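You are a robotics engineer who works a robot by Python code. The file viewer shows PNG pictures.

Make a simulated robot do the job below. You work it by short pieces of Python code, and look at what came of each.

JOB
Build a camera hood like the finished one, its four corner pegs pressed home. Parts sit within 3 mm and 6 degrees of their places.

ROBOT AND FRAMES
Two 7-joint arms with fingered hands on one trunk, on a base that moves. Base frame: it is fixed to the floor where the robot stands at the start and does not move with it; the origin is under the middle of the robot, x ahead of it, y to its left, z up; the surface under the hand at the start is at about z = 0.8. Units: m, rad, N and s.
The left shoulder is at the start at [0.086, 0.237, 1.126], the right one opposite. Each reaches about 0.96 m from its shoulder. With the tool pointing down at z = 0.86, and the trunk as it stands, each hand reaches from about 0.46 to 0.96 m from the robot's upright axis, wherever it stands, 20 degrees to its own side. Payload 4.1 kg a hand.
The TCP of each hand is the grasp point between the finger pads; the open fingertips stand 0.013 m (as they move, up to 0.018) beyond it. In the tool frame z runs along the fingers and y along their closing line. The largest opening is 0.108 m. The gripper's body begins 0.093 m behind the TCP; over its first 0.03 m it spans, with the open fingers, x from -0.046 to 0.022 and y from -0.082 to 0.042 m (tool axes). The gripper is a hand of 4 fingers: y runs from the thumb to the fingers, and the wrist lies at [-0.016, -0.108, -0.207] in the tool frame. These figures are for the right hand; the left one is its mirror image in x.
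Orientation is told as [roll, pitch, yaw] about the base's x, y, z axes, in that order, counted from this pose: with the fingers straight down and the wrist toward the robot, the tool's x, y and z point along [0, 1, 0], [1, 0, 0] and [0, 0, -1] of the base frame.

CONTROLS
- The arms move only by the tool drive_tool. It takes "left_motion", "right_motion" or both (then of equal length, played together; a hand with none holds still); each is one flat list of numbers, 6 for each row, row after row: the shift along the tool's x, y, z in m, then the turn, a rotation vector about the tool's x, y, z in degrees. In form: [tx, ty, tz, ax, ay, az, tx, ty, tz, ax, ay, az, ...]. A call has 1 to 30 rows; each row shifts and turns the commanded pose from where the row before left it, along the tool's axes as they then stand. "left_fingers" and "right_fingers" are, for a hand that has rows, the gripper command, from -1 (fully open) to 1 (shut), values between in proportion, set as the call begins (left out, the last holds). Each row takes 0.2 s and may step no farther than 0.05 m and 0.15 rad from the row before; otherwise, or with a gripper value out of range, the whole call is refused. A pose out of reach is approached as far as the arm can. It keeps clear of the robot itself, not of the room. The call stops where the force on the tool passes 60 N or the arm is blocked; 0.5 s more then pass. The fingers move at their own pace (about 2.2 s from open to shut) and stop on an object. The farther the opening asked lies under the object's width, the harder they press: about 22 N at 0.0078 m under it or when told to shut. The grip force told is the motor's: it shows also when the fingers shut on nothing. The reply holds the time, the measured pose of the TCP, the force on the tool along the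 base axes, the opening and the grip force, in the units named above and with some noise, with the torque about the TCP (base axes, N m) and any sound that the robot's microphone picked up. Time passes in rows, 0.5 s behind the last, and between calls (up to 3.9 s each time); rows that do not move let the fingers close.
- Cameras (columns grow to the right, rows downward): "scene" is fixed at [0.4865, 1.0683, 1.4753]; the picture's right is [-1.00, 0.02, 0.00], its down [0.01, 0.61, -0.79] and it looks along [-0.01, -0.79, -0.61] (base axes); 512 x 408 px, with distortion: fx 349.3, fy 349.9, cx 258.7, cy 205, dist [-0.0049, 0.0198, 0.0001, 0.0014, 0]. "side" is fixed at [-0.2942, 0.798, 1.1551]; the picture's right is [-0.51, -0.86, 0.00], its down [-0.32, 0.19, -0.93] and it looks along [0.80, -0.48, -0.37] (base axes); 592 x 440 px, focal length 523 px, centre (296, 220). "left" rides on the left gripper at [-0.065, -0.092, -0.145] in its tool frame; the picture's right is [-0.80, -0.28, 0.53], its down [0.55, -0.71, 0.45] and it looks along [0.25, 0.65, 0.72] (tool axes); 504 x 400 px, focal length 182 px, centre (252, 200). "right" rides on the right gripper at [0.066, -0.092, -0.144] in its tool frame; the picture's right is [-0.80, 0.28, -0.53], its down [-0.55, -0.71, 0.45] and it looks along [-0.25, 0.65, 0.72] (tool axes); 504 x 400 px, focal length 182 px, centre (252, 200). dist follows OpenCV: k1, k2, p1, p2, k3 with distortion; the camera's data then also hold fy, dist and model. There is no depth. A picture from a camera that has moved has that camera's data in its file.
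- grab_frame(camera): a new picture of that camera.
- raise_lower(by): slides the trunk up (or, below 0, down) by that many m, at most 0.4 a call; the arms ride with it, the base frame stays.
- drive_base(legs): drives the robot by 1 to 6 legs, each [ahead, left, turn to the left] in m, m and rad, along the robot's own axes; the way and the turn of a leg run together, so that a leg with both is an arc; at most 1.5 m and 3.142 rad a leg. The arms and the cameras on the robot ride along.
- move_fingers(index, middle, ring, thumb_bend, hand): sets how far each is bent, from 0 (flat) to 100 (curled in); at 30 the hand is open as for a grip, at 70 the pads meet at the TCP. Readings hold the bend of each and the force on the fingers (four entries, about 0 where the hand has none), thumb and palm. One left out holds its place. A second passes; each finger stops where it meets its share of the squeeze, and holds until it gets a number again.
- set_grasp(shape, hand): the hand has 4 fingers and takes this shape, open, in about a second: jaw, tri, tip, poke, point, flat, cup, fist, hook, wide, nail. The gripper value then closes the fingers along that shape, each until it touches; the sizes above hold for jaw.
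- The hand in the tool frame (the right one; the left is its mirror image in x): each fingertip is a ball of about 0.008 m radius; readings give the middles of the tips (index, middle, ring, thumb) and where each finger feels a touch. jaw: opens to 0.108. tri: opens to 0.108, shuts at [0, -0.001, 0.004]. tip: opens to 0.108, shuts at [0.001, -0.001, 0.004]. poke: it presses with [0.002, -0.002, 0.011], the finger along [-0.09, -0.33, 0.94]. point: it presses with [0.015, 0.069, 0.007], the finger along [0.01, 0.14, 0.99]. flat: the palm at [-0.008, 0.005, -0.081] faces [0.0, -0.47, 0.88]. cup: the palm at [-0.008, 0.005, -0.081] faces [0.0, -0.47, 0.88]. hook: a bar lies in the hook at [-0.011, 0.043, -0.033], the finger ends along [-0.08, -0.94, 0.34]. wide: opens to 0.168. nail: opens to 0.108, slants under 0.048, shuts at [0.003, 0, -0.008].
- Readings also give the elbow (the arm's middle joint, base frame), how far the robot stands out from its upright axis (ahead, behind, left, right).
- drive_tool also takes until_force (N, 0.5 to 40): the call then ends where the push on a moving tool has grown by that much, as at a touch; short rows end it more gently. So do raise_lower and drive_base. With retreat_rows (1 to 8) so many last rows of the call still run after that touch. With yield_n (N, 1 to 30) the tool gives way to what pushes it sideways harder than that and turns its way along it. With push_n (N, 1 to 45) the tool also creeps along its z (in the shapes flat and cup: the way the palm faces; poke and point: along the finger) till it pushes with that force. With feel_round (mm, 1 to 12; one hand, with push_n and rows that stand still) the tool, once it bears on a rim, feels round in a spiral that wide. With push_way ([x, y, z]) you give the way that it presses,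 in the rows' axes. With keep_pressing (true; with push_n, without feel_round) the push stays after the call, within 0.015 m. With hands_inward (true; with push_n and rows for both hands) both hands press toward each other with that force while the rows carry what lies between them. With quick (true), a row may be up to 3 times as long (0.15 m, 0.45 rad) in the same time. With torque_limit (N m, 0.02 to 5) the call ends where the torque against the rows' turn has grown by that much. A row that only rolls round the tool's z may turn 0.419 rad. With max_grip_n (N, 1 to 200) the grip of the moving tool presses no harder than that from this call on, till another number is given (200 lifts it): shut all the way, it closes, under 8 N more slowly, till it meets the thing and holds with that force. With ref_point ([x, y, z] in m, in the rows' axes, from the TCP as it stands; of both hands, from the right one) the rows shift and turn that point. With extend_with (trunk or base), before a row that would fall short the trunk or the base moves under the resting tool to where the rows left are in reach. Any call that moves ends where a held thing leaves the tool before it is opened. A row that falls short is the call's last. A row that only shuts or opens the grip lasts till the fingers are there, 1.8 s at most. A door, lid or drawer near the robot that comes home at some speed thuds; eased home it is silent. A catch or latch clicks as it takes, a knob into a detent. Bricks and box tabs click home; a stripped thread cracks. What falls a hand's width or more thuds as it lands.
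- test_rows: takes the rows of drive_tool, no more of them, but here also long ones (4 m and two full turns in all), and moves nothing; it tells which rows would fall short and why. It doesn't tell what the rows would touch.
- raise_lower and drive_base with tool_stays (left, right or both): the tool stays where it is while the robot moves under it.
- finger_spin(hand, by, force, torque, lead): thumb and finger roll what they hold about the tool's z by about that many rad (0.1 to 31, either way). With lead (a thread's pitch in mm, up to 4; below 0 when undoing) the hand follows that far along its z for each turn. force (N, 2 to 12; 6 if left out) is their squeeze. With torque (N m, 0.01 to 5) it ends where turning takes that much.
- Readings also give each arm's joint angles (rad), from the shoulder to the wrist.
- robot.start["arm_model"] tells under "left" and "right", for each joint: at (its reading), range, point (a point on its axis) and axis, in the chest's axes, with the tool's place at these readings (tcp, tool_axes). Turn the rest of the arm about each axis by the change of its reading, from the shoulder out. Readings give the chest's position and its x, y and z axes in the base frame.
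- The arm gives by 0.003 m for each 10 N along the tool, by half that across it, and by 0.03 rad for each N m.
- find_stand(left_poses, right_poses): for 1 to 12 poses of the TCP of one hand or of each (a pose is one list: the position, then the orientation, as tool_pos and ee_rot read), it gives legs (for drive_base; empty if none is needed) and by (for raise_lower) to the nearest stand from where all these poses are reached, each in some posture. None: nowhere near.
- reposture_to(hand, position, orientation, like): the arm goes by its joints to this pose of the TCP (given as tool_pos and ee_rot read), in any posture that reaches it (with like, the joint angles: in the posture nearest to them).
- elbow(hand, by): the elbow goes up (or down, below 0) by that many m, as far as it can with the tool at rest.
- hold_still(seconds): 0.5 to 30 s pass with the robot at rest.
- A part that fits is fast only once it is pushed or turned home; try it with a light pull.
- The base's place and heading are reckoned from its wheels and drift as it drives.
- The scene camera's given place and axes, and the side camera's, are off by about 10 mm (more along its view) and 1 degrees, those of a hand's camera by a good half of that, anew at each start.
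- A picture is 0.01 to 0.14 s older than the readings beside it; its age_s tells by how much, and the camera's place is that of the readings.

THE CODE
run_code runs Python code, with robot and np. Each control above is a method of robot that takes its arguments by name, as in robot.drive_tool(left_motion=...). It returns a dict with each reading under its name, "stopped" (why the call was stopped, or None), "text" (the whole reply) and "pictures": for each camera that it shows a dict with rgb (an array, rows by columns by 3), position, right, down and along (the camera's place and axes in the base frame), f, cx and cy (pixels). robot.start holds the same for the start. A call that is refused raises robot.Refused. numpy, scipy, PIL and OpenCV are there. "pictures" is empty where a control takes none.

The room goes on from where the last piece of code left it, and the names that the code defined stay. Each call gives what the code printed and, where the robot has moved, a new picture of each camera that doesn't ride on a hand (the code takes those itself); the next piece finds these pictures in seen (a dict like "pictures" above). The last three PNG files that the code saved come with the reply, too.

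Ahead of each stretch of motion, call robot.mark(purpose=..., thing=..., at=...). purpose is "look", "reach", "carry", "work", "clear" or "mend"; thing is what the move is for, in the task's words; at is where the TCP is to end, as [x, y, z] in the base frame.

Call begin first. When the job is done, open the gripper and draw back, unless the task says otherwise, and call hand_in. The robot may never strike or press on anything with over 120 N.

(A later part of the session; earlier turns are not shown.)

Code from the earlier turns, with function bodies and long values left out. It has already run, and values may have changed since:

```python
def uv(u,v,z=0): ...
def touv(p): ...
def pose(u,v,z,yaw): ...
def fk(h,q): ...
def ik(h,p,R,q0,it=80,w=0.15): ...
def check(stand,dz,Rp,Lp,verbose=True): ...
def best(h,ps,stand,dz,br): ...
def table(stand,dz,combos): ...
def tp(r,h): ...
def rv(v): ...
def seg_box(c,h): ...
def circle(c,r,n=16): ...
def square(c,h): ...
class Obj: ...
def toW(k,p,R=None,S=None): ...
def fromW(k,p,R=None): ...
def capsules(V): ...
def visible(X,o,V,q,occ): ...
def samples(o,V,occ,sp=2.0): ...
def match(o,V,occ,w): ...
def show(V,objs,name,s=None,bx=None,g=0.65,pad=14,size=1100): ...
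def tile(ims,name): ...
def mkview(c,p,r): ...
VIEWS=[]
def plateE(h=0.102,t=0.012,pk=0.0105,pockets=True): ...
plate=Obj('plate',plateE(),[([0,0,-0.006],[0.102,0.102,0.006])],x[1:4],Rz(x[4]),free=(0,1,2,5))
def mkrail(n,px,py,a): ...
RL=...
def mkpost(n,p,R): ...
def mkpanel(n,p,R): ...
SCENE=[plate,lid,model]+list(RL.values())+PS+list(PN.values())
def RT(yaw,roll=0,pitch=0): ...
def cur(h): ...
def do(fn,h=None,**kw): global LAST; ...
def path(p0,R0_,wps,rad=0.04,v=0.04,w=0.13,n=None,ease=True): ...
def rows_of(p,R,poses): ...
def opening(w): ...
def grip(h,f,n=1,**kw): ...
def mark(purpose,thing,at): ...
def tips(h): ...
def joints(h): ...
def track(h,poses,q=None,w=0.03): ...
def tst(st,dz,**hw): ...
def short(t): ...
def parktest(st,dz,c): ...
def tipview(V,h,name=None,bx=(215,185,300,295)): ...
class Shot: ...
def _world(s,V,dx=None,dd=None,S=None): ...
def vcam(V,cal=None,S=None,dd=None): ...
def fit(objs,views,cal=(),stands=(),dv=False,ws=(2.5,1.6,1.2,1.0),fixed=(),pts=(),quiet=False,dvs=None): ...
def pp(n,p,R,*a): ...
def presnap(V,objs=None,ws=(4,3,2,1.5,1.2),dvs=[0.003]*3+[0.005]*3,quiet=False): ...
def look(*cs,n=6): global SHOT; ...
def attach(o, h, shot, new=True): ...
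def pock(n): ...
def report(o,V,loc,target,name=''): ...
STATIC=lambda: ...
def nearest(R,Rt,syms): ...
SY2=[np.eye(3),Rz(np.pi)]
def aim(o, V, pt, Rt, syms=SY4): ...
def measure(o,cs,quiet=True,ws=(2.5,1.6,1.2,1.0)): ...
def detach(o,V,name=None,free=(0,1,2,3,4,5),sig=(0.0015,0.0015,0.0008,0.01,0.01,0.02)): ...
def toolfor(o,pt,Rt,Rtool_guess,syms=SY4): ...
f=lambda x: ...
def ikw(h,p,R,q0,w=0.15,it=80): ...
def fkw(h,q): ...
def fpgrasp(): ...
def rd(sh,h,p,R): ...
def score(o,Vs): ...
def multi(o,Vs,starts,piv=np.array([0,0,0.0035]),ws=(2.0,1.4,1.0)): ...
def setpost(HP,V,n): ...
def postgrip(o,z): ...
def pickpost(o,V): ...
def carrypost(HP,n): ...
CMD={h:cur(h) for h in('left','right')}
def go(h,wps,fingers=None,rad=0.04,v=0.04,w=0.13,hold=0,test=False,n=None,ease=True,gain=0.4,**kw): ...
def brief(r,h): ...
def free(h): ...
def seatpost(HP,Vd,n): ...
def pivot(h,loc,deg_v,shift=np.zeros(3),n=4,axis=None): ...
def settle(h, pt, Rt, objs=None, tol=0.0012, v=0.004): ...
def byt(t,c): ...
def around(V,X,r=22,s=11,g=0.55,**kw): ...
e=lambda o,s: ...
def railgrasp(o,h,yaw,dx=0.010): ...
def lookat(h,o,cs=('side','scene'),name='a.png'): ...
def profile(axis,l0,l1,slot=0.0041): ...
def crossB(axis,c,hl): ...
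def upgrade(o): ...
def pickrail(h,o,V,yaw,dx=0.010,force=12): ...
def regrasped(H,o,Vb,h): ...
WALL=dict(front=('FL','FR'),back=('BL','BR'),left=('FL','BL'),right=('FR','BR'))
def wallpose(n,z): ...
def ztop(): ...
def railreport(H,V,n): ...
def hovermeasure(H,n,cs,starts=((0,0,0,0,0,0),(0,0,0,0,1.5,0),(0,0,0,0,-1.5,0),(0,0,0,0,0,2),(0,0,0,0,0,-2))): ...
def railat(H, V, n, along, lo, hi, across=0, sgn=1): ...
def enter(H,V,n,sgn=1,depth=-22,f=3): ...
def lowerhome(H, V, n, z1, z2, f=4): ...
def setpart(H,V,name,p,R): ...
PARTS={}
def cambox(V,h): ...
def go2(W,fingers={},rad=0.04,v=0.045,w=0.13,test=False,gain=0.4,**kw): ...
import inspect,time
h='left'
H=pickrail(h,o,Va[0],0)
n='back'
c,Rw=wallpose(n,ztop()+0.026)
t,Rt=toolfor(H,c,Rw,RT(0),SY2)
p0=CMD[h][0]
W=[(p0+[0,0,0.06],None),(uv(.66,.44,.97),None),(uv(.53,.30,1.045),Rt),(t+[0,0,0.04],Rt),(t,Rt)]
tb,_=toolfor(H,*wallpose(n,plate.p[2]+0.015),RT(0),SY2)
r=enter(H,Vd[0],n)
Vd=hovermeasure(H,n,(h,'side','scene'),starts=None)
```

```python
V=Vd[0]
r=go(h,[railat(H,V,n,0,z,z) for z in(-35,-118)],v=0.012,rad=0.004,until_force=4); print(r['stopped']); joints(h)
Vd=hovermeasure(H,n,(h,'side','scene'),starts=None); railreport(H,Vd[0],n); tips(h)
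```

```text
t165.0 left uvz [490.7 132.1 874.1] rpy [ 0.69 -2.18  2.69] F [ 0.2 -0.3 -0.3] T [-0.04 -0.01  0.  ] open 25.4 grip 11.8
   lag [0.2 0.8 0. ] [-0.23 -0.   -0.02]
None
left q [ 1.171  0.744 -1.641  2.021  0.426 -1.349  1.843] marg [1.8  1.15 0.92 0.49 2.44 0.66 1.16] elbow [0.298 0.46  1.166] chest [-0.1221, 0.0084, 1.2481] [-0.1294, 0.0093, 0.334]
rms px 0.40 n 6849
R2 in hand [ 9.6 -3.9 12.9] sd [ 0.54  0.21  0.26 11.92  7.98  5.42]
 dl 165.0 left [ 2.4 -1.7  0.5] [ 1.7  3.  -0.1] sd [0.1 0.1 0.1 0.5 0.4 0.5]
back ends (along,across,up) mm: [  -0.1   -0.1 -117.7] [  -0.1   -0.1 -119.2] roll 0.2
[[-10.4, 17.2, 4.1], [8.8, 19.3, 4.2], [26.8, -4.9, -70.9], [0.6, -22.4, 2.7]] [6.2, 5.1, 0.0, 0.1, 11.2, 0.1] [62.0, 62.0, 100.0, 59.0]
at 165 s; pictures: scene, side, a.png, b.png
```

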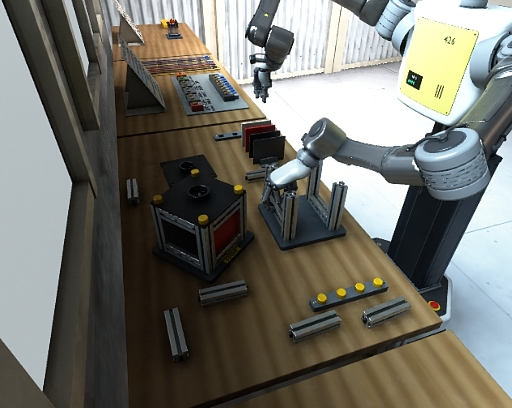

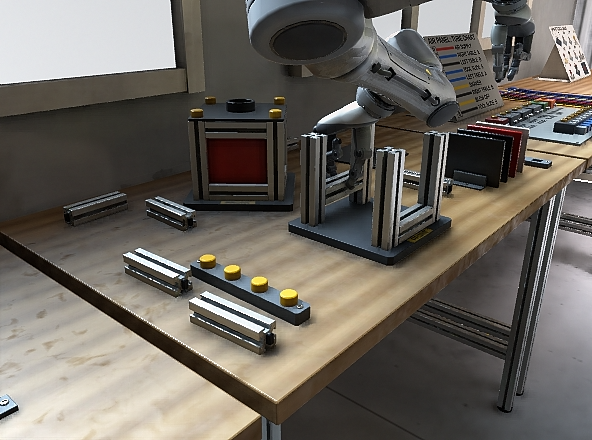

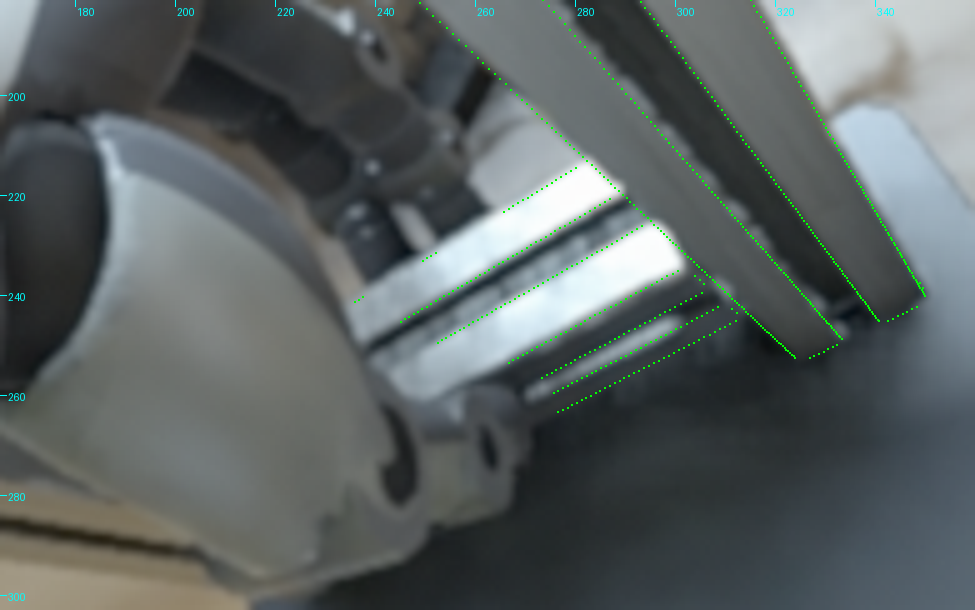

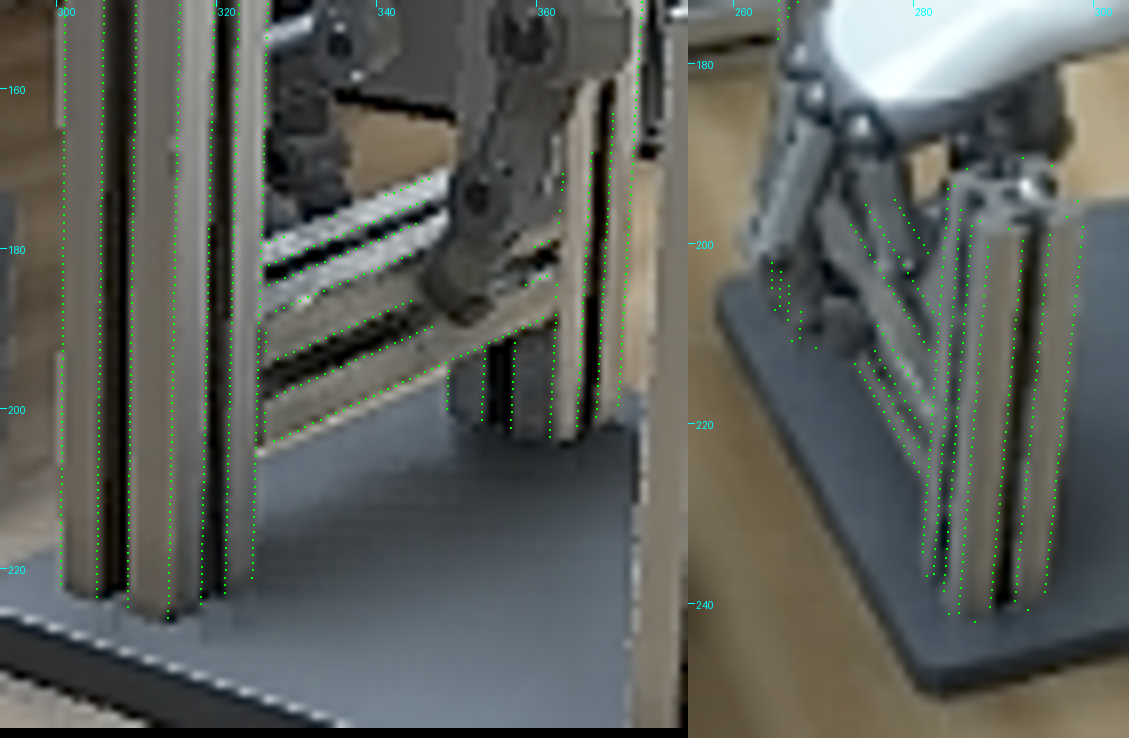

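```python
def finishrail(H,V,n,name,zend=-150,z1=-128,ow=0.046):
    h=H.hand
    r=lowerhome(H,V,n,z1,zend-2.5); print(r['stopped'])
    Vd=hovermeasure(H,n,(h,'side','scene'),starts=None); railreport(H,Vd[0],n); tips(h)
    p,R=H.world(Vd[0]); dz=(p[2]-ztop()-0.015)*1000-zend; print('over its seat',round(dz,1))
    if dz<2.0:
        mark('clear',name,CMD[h][0]+[0,0,0.2]); grip(h,opening(ow)); tips(h); print('free',free(h))
    return Vd
Vd=finishrail(H,Vd[0],n,'back bottom rail')
```

```text
t167.8 left uvz [490.5 131.3 841.6] rpy [ 0.69 -2.18  2.69] F [-0.8  0.9  1.2] T [ 0.01 -0.   -0.01] open 26.1 grip 12.0
   > stopped in row 9 (left hand): the force on the tool changed by as much as was asked; the commanded pose now lies on the row's line, as far along as the tool got
   lag [-0.1 -0.9  0. ] [-0.14 -0.   -0.01]
stopped in row 9 (left hand): the force on the tool changed by as much as was asked; the commanded pose now lies on the row's line, as far along as the tool got
rms px 0.42 n 6722
R2 in hand [ 9.4 -3.8 12.2] sd [ 0.5   0.23  0.26 11.09  8.11  5.62]
 dl 167.8 left [ 2.7 -0.4  1.5] [ 1.1  2.8 -1.5] sd [0.2 0.1 0.1 0.5 0.4 0.5]
back ends (along,across,up) mm: [   0.2   -0.1 -148.4] [   0.2   -0.7 -150.5] roll 1.2
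[[-9.2, 19.2, 3.6], [10.1, 18.6, 3.7], [26.8, -4.9, -70.9], [0.8, -22.3, 1.9]] [5.6, 5.8, 0.1, 0.0, 11.5, 0.0] [62.0, 62.0, 100.0, 58.0]
over its seat 0.6
t169.2 left uvz [490.5 131.1 841.4] rpy [ 0.69 -2.18  2.69] F [-0.4 -0.2  0. ] T [ 0.03  0.01 -0.02] open 46.3 grip 0.0
[[-9.2, 29.3, 3.2], [8.8, 30.7, 3.7], [27.2, -7.6, -61.0], [2.8, -30.4, 3.7]] [0.1, 0.0, 0.1, 0.0, 0.0, 0.0] [53.0, 53.0, 96.0, 52.0]
free True
at 169 s; pictures: scene, side, a.png, b.png
```

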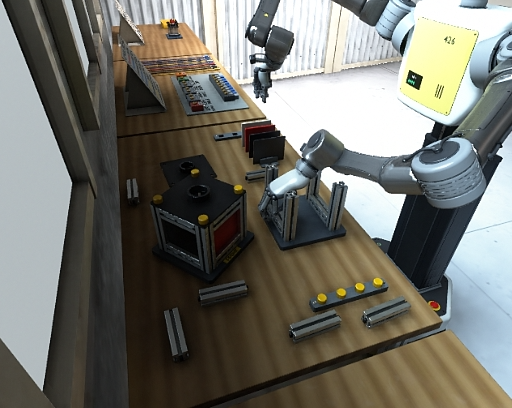

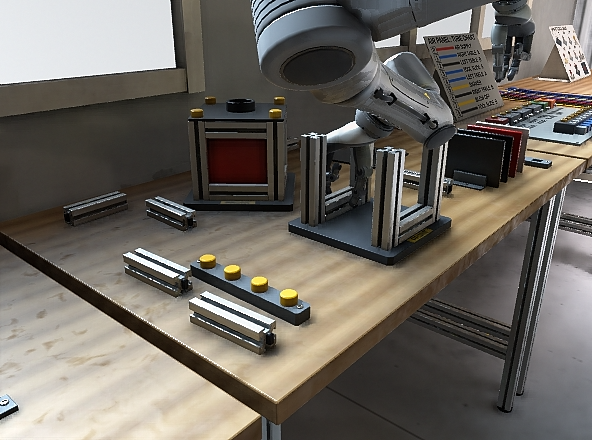

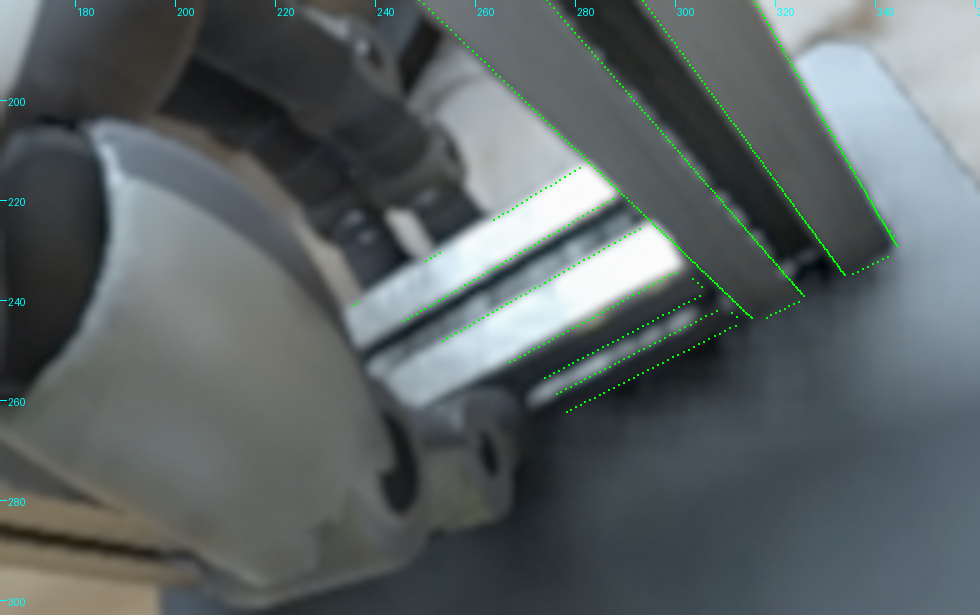

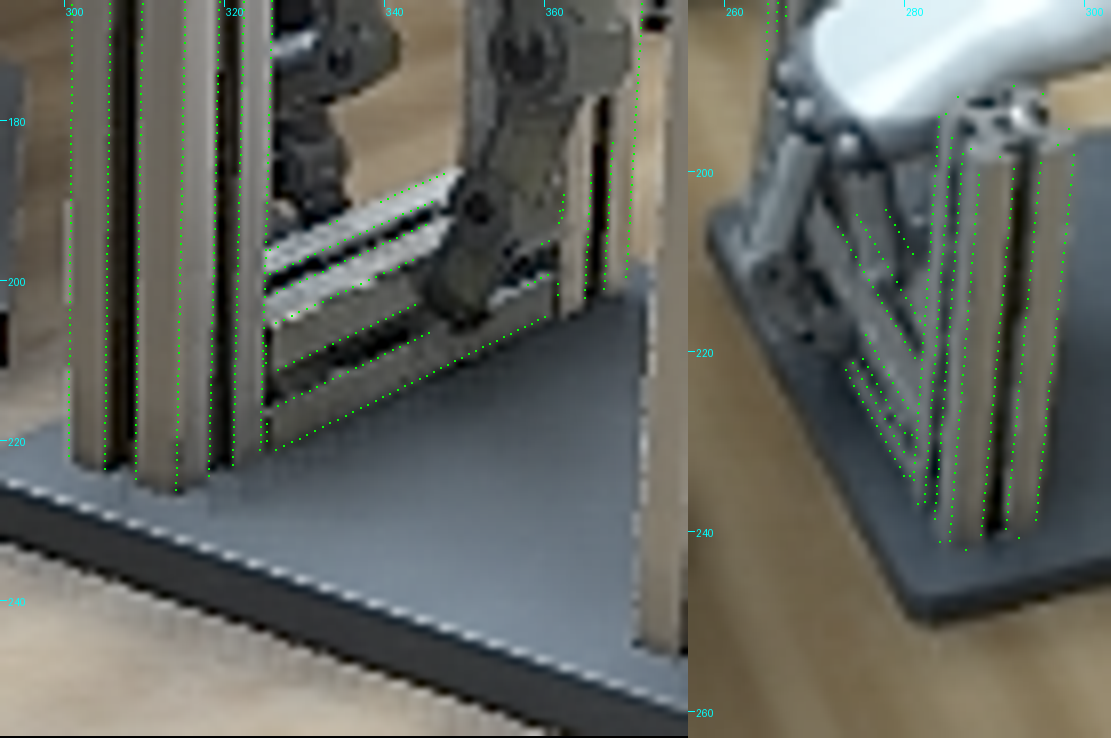

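```python
PARTS['Rback_b']=setpart(H,Vd[0],'Rback_b',*wallpose(n,plate.p[2]+0.015)); print(PARTS.keys())
o=RL['R4']; tg,Rg=railgrasp(o,h,-90); p0=CMD[h][0]
W=[(p0+[0,0,0.175],None),(uv(.50,.30,1.04),RT(-40)),(tg+[0,0,0.11],Rg),(tg+[0,0,0.028],Rg)]
print(go(h,W,test=True,rad=0.03))
r=go(h,W[:1],v=0.03,until_force=6,test=True)
r=go(h,W,fingers=opening(0.046),v=0.04,rad=0.03,test=True)
print(track(h,[(t,R if R is not None else CMD[h][1]) for t,R in W]))
```

```text
dict_keys(['front_b', 'Rback_b'])
True
(array([ 1.067 ,  1.0634, -1.3   ,  1.0282,  2.298 , -1.2047, -1.6146]), np.float64(3.7648479023969547e-16), np.float64(0.5643452489243534), array([0.0408, 0.6035, 1.2025]), array([0.3232, 0.7371, 1.0621]))
at 169 s; pictures: scene, side
```

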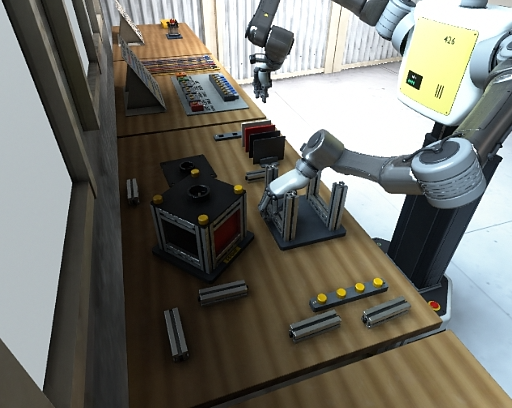

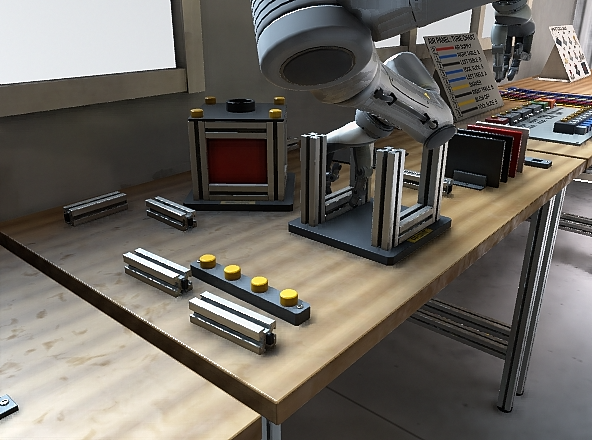

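```python
W=[(p0+[0,0,0.185],None),(uv(.50,.30,1.04),RT(-40)),(tg+[0,0,0.11],Rg),(tg+[0,0,0.028],Rg)]
mark('reach','right bottom rail',tg)
r=go(h,W,v=0.04,rad=0.03); print(r['stopped']); joints(h)
Va=lookat(h,o)
show(Va[0],SCENE,'b.png',s=3,bx=(100,0,504,400))
```

```text
t174.0 left uvz [529.4 487.4 854.9] rpy [ -0.11   0.23 -87.32] F [-0.1 -0.9  0.1] T [ 0.01 -0.    0.01] open 46.5 grip 0.1
   lag [ 0.1 -0.2 -0.2] [ 0.22  0.13 -0.01]
None
left q [ 1.087  1.091 -1.328  1.079  2.309 -1.18  -1.595] marg [1.88 1.47 1.24 1.04 0.55 0.83 1.41] elbow [0.226 0.565 1.208] chest [-0.1214, 0.0109, 1.2453] [-0.1294, 0.0093, 0.334]
rms px 0.44 n 7692
R4      uvz [539.6 487.5 814.5] rpy [0.   0.   2.59] sd [0.25 0.14 0.2  3.01]
 dl 174.0 left [-2.9  0.   0.8] [ 1.8 -3.6 -4. ] sd [0.1 0.1 0.3 0.6 0.8 0.5]
at 174 s; pictures: scene, side, a.png, b.png
```

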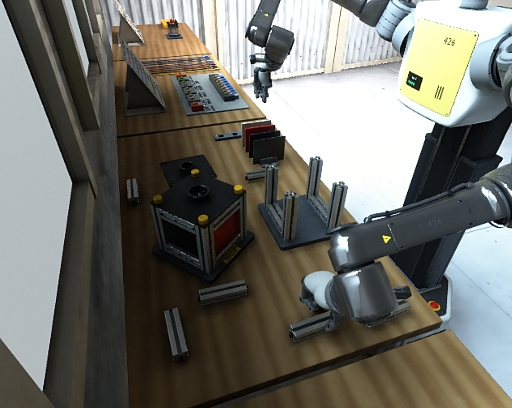

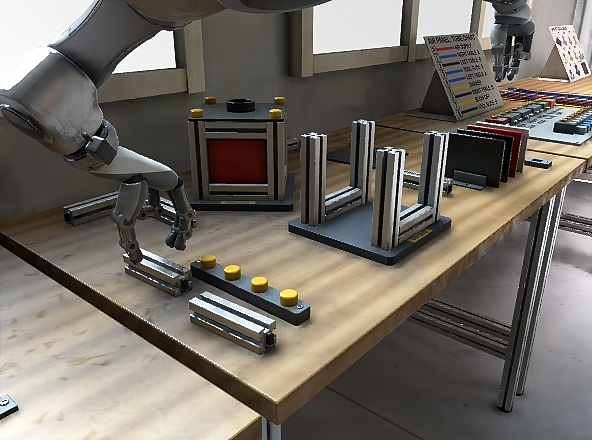

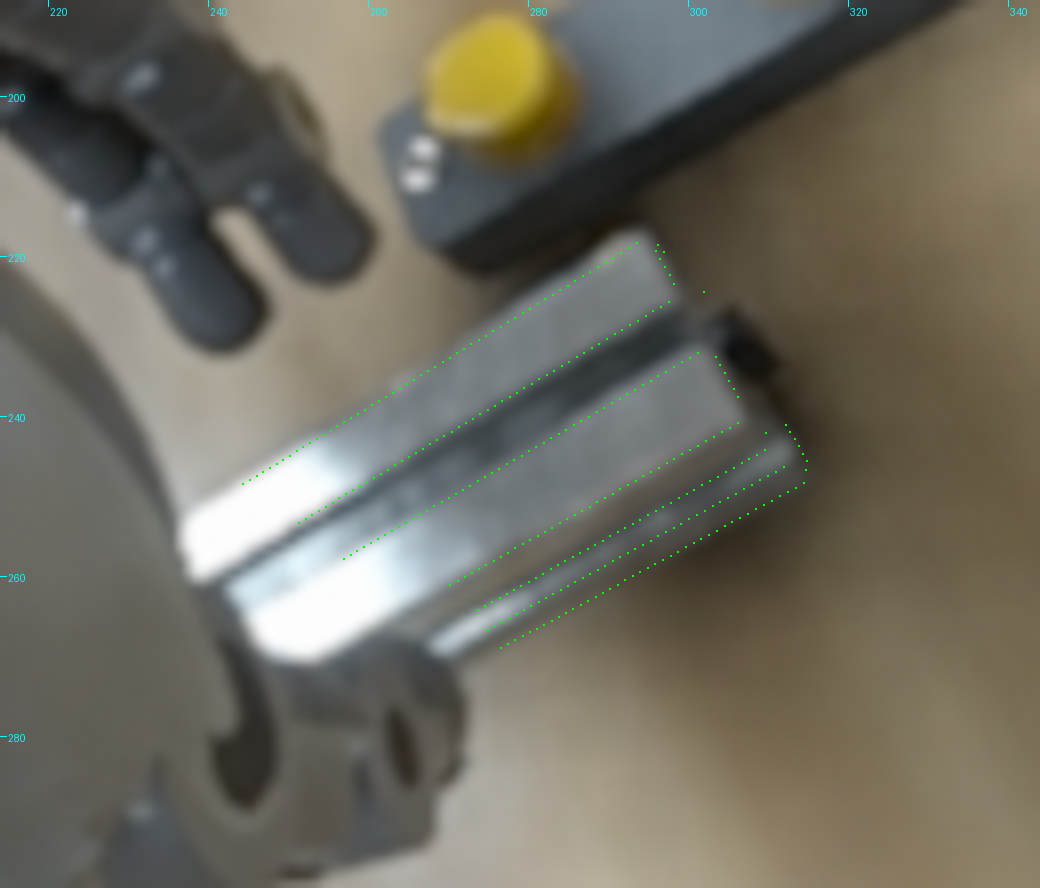

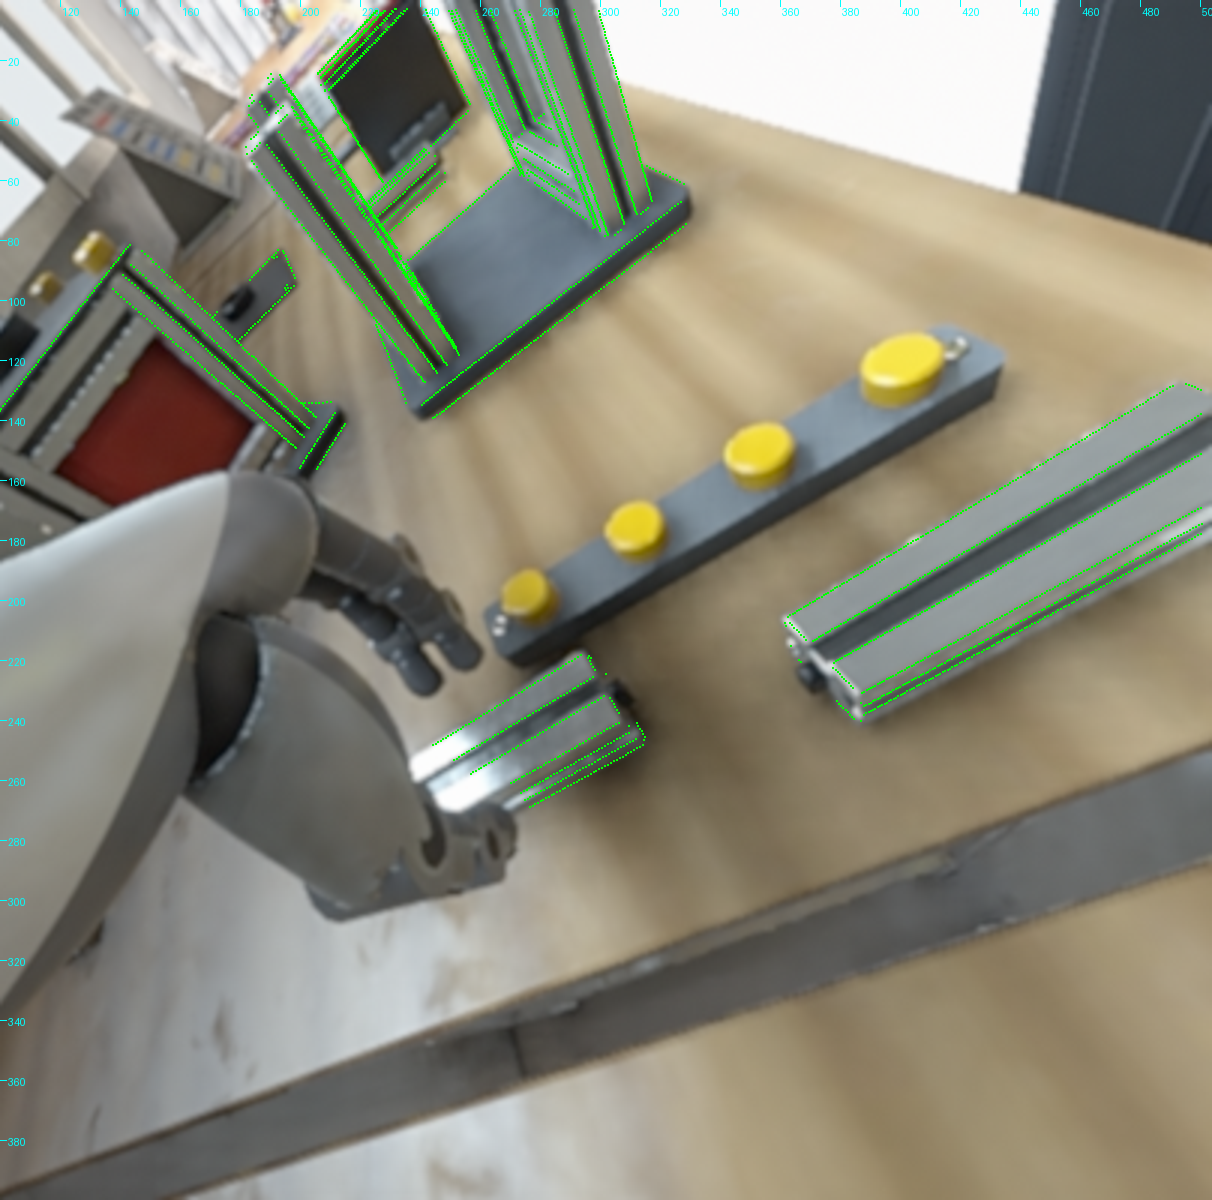

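```python
VpegA=Va
H=pickrail(h,o,Va[0],-90)
regrasped(H,o,[VIEWS[-1]],h); show(VIEWS[-1],[H],'a.png',pad=25)
```

```text
t175.3 left uvz [533.6 488.1 827. ] rpy [ -0.11   0.17 -87.32] F [-0.  -0.4  0.3] T [ 0.02 -0.01  0.03] open 46.5 grip 0.0
   lag [1.1 0.6 0.8] [ 0.27 -0.08 -0.14]
true err [-0.5  0.3 -0.3]
t177.0 left uvz [533.5 488.1 826.5] rpy [ -0.34  -0.23 -87.43] F [ 0.5 -0.8  0.4] T [-0.01  0.   -0.02] open 24.1 grip 12.2
[[-9.3, 17.4, 2.9], [8.8, 19.7, 4.1], [27.4, -7.1, -65.4], [1.0, -21.6, 3.4]] [6.4, 5.9, 0.0, 0.0, 12.2, 0.0] [62.0, 62.0, 98.0, 60.0]
[[-0.0088, 0.0132, 0.0044], [0.0086, 0.0133, 0.0039], None, [0.0006, -0.0176, 0.0032]]
rms px 0.47 n 96
R4 in hand [10.8  0.1 12.6] sd [ 0.31  0.56  0.95 13.55 14.75 11.95]
scores [np.float64(23.2), np.float64(26.5), np.float64(38.5), np.float64(16.2), np.float64(19.8), np.float64(19.7), np.float64(18.6), np.float64(19.6), np.float64(22.5)]
in hand [10.2 -3.6 12.8] turned [-0.15 -0.08  2.37]
at 177 s; pictures: scene, side, a.png
```

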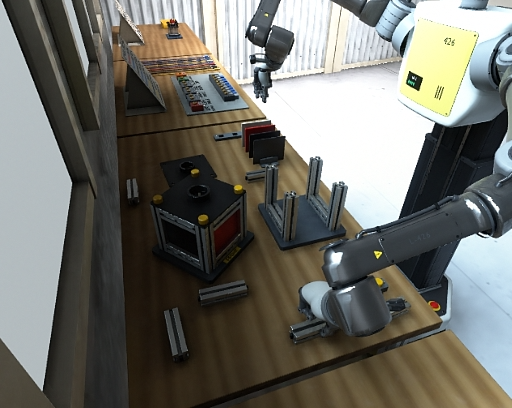

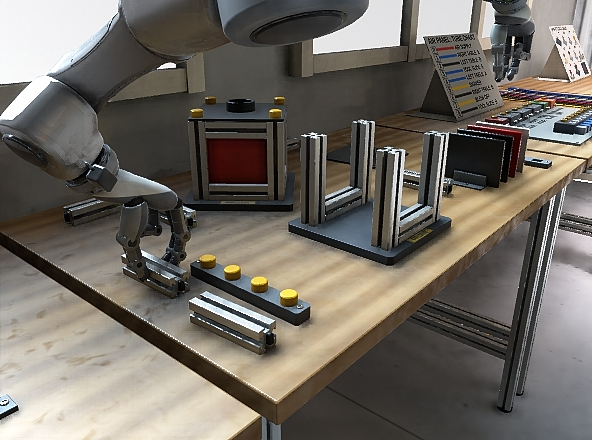

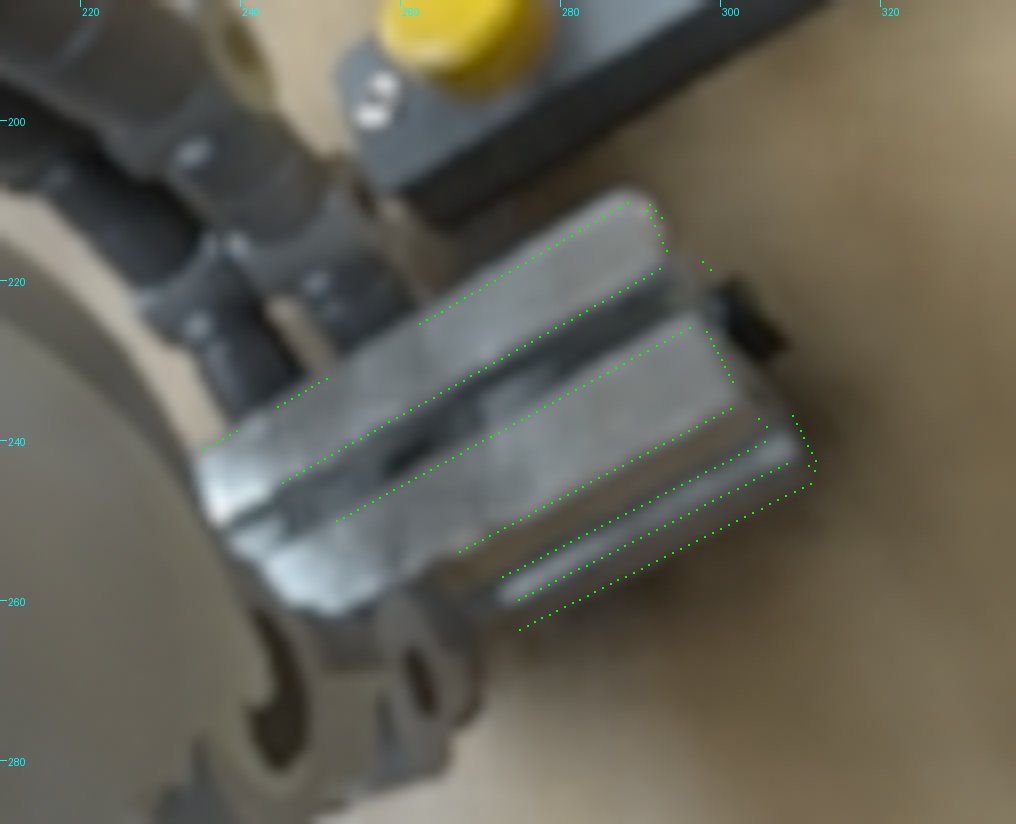

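```python
n='right'
c,Rw=wallpose(n,ztop()+0.026); t,Rt=toolfor(H,c,Rw,RT(-90),SY2)
p0=CMD[h][0]
W=[(p0+[0,0,0.07],None),(uv(.44,.33,1.04),Rt),(t+[0,0,0.037],Rt),(t,Rt)]
tb,_=toolfor(H,*wallpose(n,plate.p[2]+0.015),RT(-90),SY2); ok=go(h,W+[(tb,None)],test=True,rad=0.04); print(ok)
print(track(h,[(t,R if R is not None else CMD[h][1]) for t,R in W+[(tb,Rt)]]))
if ok:
    mark('carry','right bottom rail',tb)
    go(h,W,v=0.04,rad=0.04); joints(h)
    Vd=hovermeasure(H,n,(h,'side','scene')); railreport(H,Vd[0],n)
```

```text
True
(array([ 1.3225,  0.7671, -1.7727,  1.9601,  1.2533, -0.426 , -0.0005]), np.float64(2.5390267807149793e-16), np.float64(0.5532170930487121), array([0.1535, 0.5314, 1.2168]), array([0.3441, 0.2989, 1.0502]))
t181.1 left uvz [ 408.    64.4 1006.1] rpy [ -0.23  -0.17 -87.49] F [ 0.1 -0.3 -1.3] T [0.02 0.02 0.01] open 24.0 grip 11.5
   lag [-1.5 -0.9  2.1] [-0.16  0.21  0.12]
left q [ 1.55   0.923 -1.592  2.145  1.578 -0.606 -0.037] marg [1.42 1.32 0.97 0.37 1.28 1.4  2.96] elbow [0.297 0.476 1.322] chest [-0.1219, 0.0104, 1.2489] [-0.1294, 0.0093, 0.334]
scores [np.float64(117.1), np.float64(119.9), np.float64(123.7), np.float64(115.2), np.float64(115.0)]
in hand [10.2 -4.4 11.1] turned [ 0.58 -1.48  0.23]
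rms px 0.46 n 7794
R4 in hand [10.3 -4.3 12. ] sd [0.21 0.26 0.32 8.44 4.44 6.53]
 dl 181.1 left [-2.5 -0.9  1.3] [-0.4 -2.5 -4. ] sd [0.2 0.2 0.2 0.7 1.  0.5]
right ends (along,across,up) mm: [-3.9 -1.4 16.4] [-3.9 -0.8 13.9] roll 0.2
at 181 s; pictures: scene, side, a.png, b.png
```

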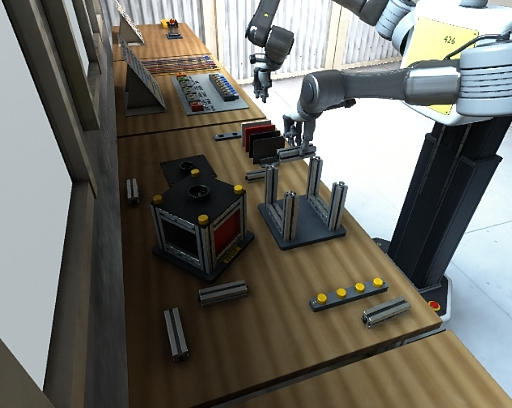

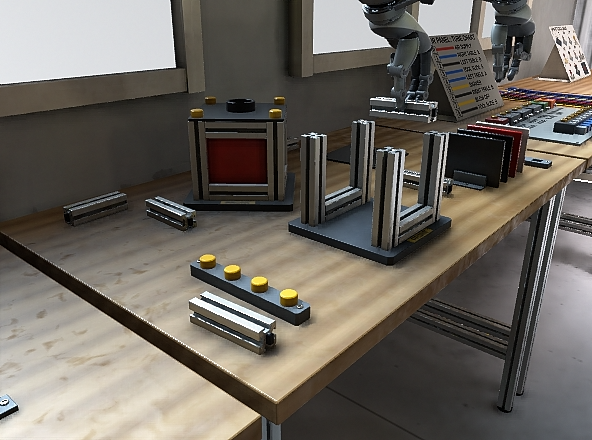

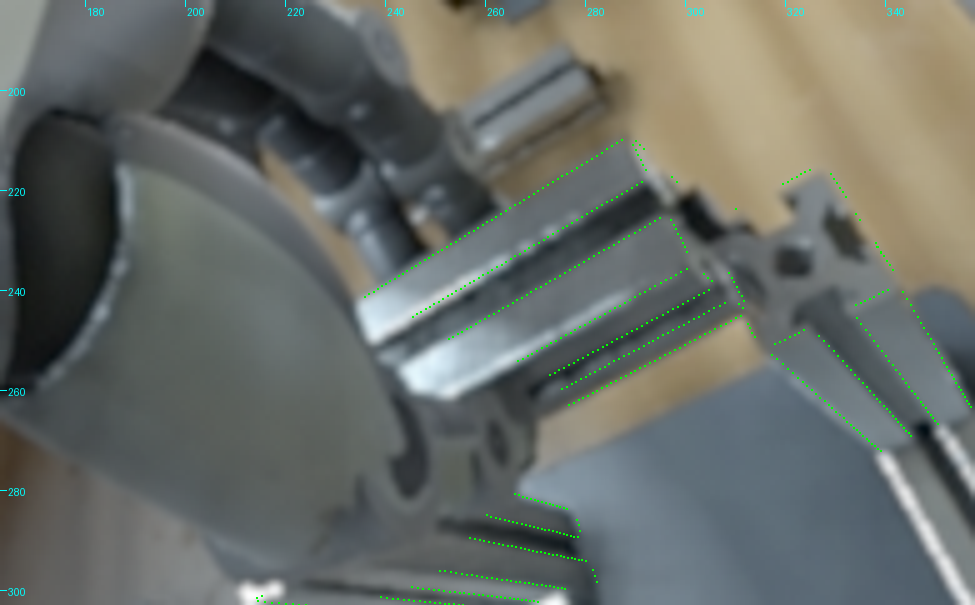

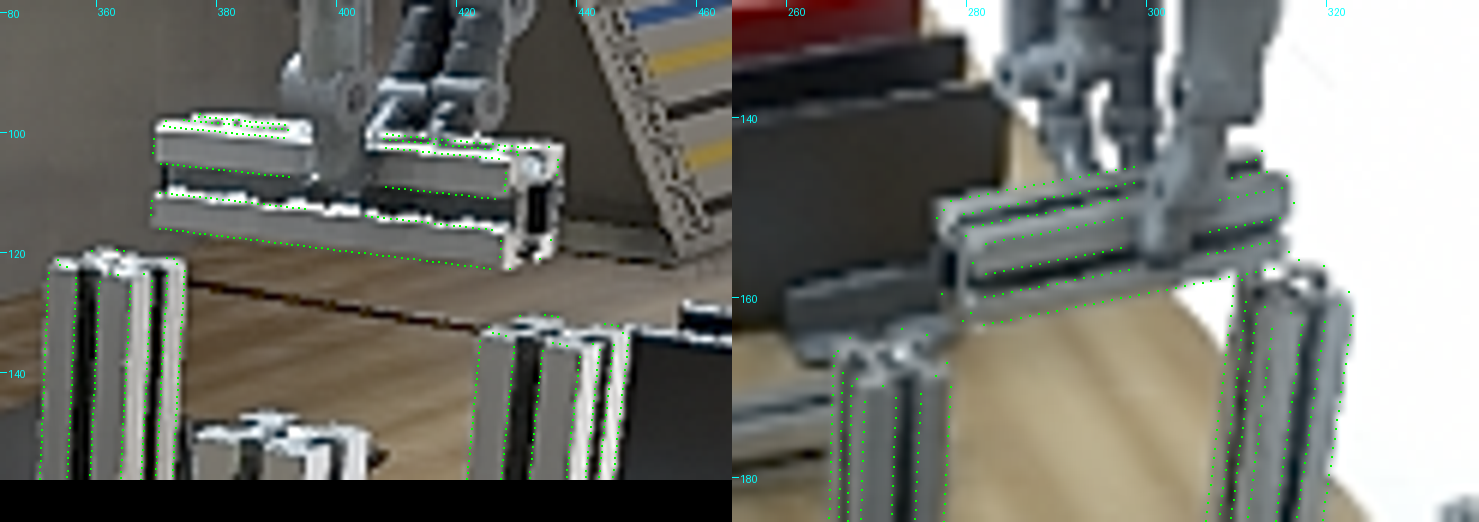

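```python
r=enter(H,Vd[0],n); print(r['stopped'])
Vd=hovermeasure(H,n,(h,'side','scene'),starts=None); railreport(H,Vd[0],n); tips(h)
```

```text
t185.7 left uvz [411.6  65.7 968.2] rpy [  1.09  -0.23 -87.89] F [ 0.4 -0.8 -1.1] T [ 0.01 -0.    0.  ] open 24.0 grip 11.6
   lag [ 0.1 -0.  -0.5] [ 0.18 -0.04 -0.08]
None
rms px 0.45 n 7612
R4 in hand [10.3 -4.5 12.7] sd [0.2  0.25 0.27 9.11 4.46 6.2 ]
 dl 185.7 left [-3.   0.   2.6] [ 1.1  0.4 -2.5] sd [0.1 0.1 0.2 0.6 0.9 0.4]
right ends (along,across,up) mm: [ -0.4   1.2 -20.9] [ -0.4   1.  -23. ] roll -0.3
[[-9.8, 17.4, 4.4], [8.4, 18.2, 4.7], [26.5, -5.1, -70.5], [1.0, -22.8, 3.5]] [5.9, 6.1, 0.0, 0.1, 11.8, 0.0] [62.0, 62.0, 100.0, 59.0]
at 186 s; pictures: scene, side, a.png, b.png
```

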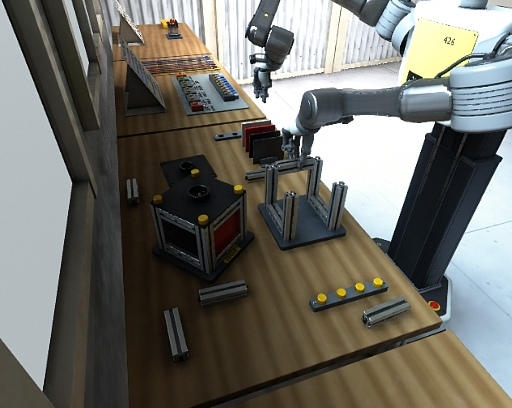

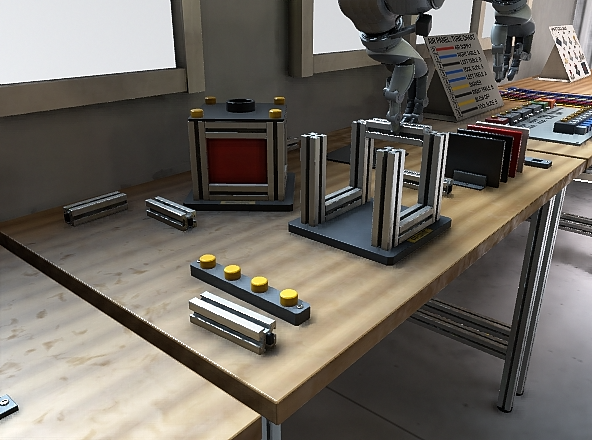

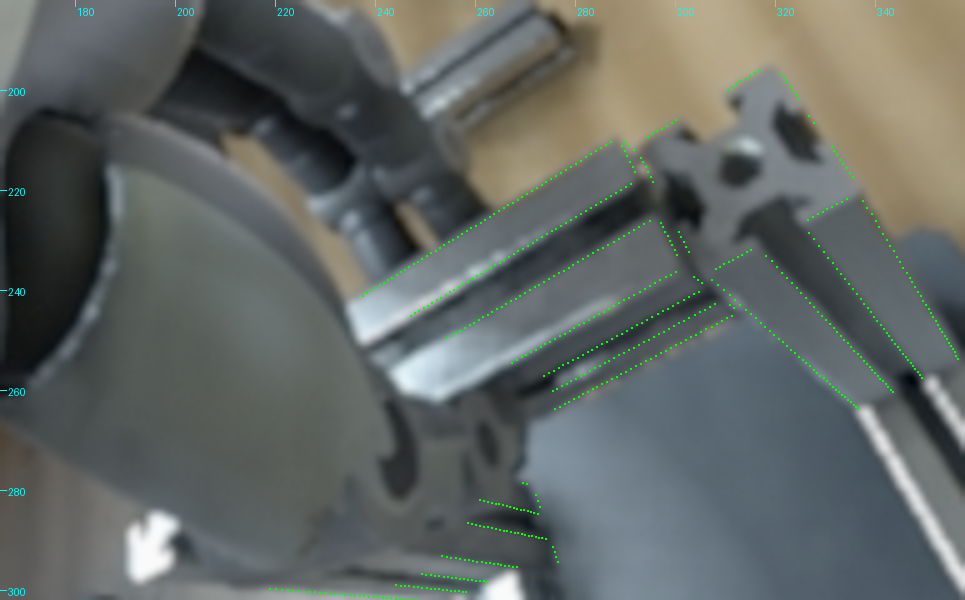

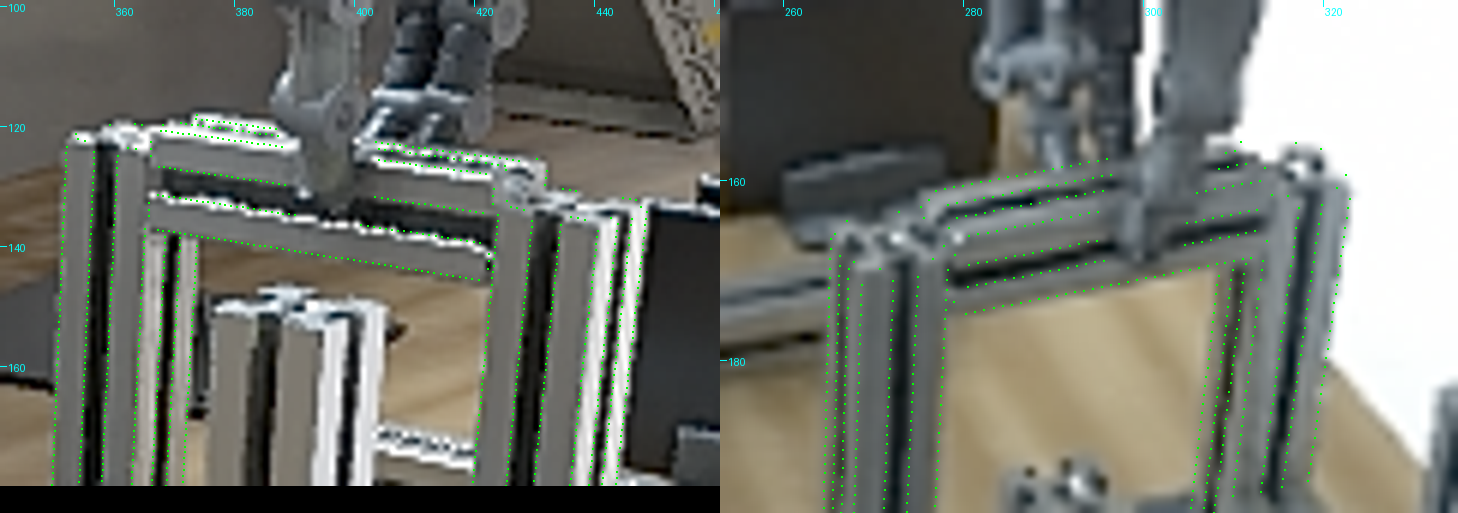

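```python
def slidedown(H,V,n,zs=(-35,-118)):
    h=H.hand
    r=go(h,[railat(H,V,n,0,z,z) for z in zs],v=0.012,rad=0.004,until_force=4); print(r['stopped']); joints(h)
    Vd=hovermeasure(H,n,(h,'side','scene'),starts=None); railreport(H,Vd[0],n); tips(h)
    return Vd,not r['stopped']
Vd,ok=slidedown(H,Vd[0],n)
p,R=H.world(Vd[0]); e=p-wallpose(n,ztop()+0.015-0.118)[0]; print(e)
if ok and np.linalg.norm(e)<0.004: Vd=finishrail(H,Vd[0],n,'right bottom rail')
```

```text
t190.2 left uvz [411.4  64.6 874.2] rpy [  2.12  -0.06 -87.89] F [ 0.1 -0.6 -1.6] T [ 0.   -0.02  0.01] open 22.5 grip 12.1
   lag [-0.5  0.1  2.3] [-0.08  0.08 -0.08]
None
left q [ 1.318  0.81  -1.705  2.025  1.194 -0.494  0.035] marg [1.65 1.21 0.86 0.49 1.67 1.51 2.97] elbow [0.306 0.466 1.226] chest [-0.1228, 0.0095, 1.249] [-0.1294, 0.0093, 0.334]
rms px 0.46 n 7413
R4 in hand [10.6 -4.6 13.1] sd [ 0.3   0.3   0.28 11.48  5.75  7.27]
 dl 190.2 left [-3.1 -0.  -0.3] [ 0.9 -4.4 -5.1] sd [0.1 0.1 0.1 0.5 0.6 0.5]
right ends (along,across,up) mm: [  -0.1    0.4 -120.2] [  -0.2   -0.2 -117.8] roll -0.3
[[-9.4, 17.6, 4.8], [8.2, 18.3, 3.2], [26.5, -5.1, -70.5], [1.0, -22.8, 3.5]] [6.4, 5.2, 0.1, 0.0, 11.4, 0.0] [62.0, 62.0, 100.0, 60.0]
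[-0.0002  0.0001 -0.001 ]
t192.7 left uvz [412.4  64.6 843. ] rpy [  2.12  -0.06 -87.89] F [-0.4 -0.6  0.7] T [0.   0.03 0.02] open 23.8 grip 12.0
   > stopped in row 9 (left hand): the force on the tool changed by as much as was asked; the commanded pose now lies on the row's line, as far along as the tool got
   lag [0.9 0.1 0. ] [-0.05  0.05 -0.05]
stopped in row 9 (left hand): the force on the tool changed by as much as was asked; the commanded pose now lies on the row's line, as far along as the tool got
rms px 0.45 n 7212
R4 in hand [10.6 -5.  13.2] sd [0.57 0.33 0.29 9.45 6.84 8.83]
 dl 192.7 left [-3.5 -1.2  0.3] [ 1.4 -4.4 -4.3] sd [0.1 0.1 0.1 0.4 0.5 0.7]
right ends (along,across,up) mm: [   0.5    0.1 -149.4] [   0.5   -1.6 -149.9] roll -0.5
[[-8.8, 16.8, 3.9], [8.2, 18.3, 3.2], [26.5, -5.1, -70.5], [1.6, -24.0, 3.4]] [6.6, 5.1, 0.0, 0.0, 11.8, 0.1] [63.0, 63.0, 100.0, 59.0]
over its seat 0.4
t194.2 left uvz [412.4  64.7 843.2] rpy [  2.12  -0.06 -87.89] F [ 0.3 -0.3  0.4] T [ 0.03 -0.    0.01] open 45.7 grip 0.1
[[-10.2, 30.6, 4.0], [9.3, 31.3, 3.5], [26.4, -7.0, -59.8], [2.6, -30.8, 3.0]] [0.0, 0.0, 0.0, 0.0, 0.0, 0.0] [53.0, 53.0, 95.0, 54.0]
free True
at 194 s; pictures: scene, side, a.png, b.png
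```

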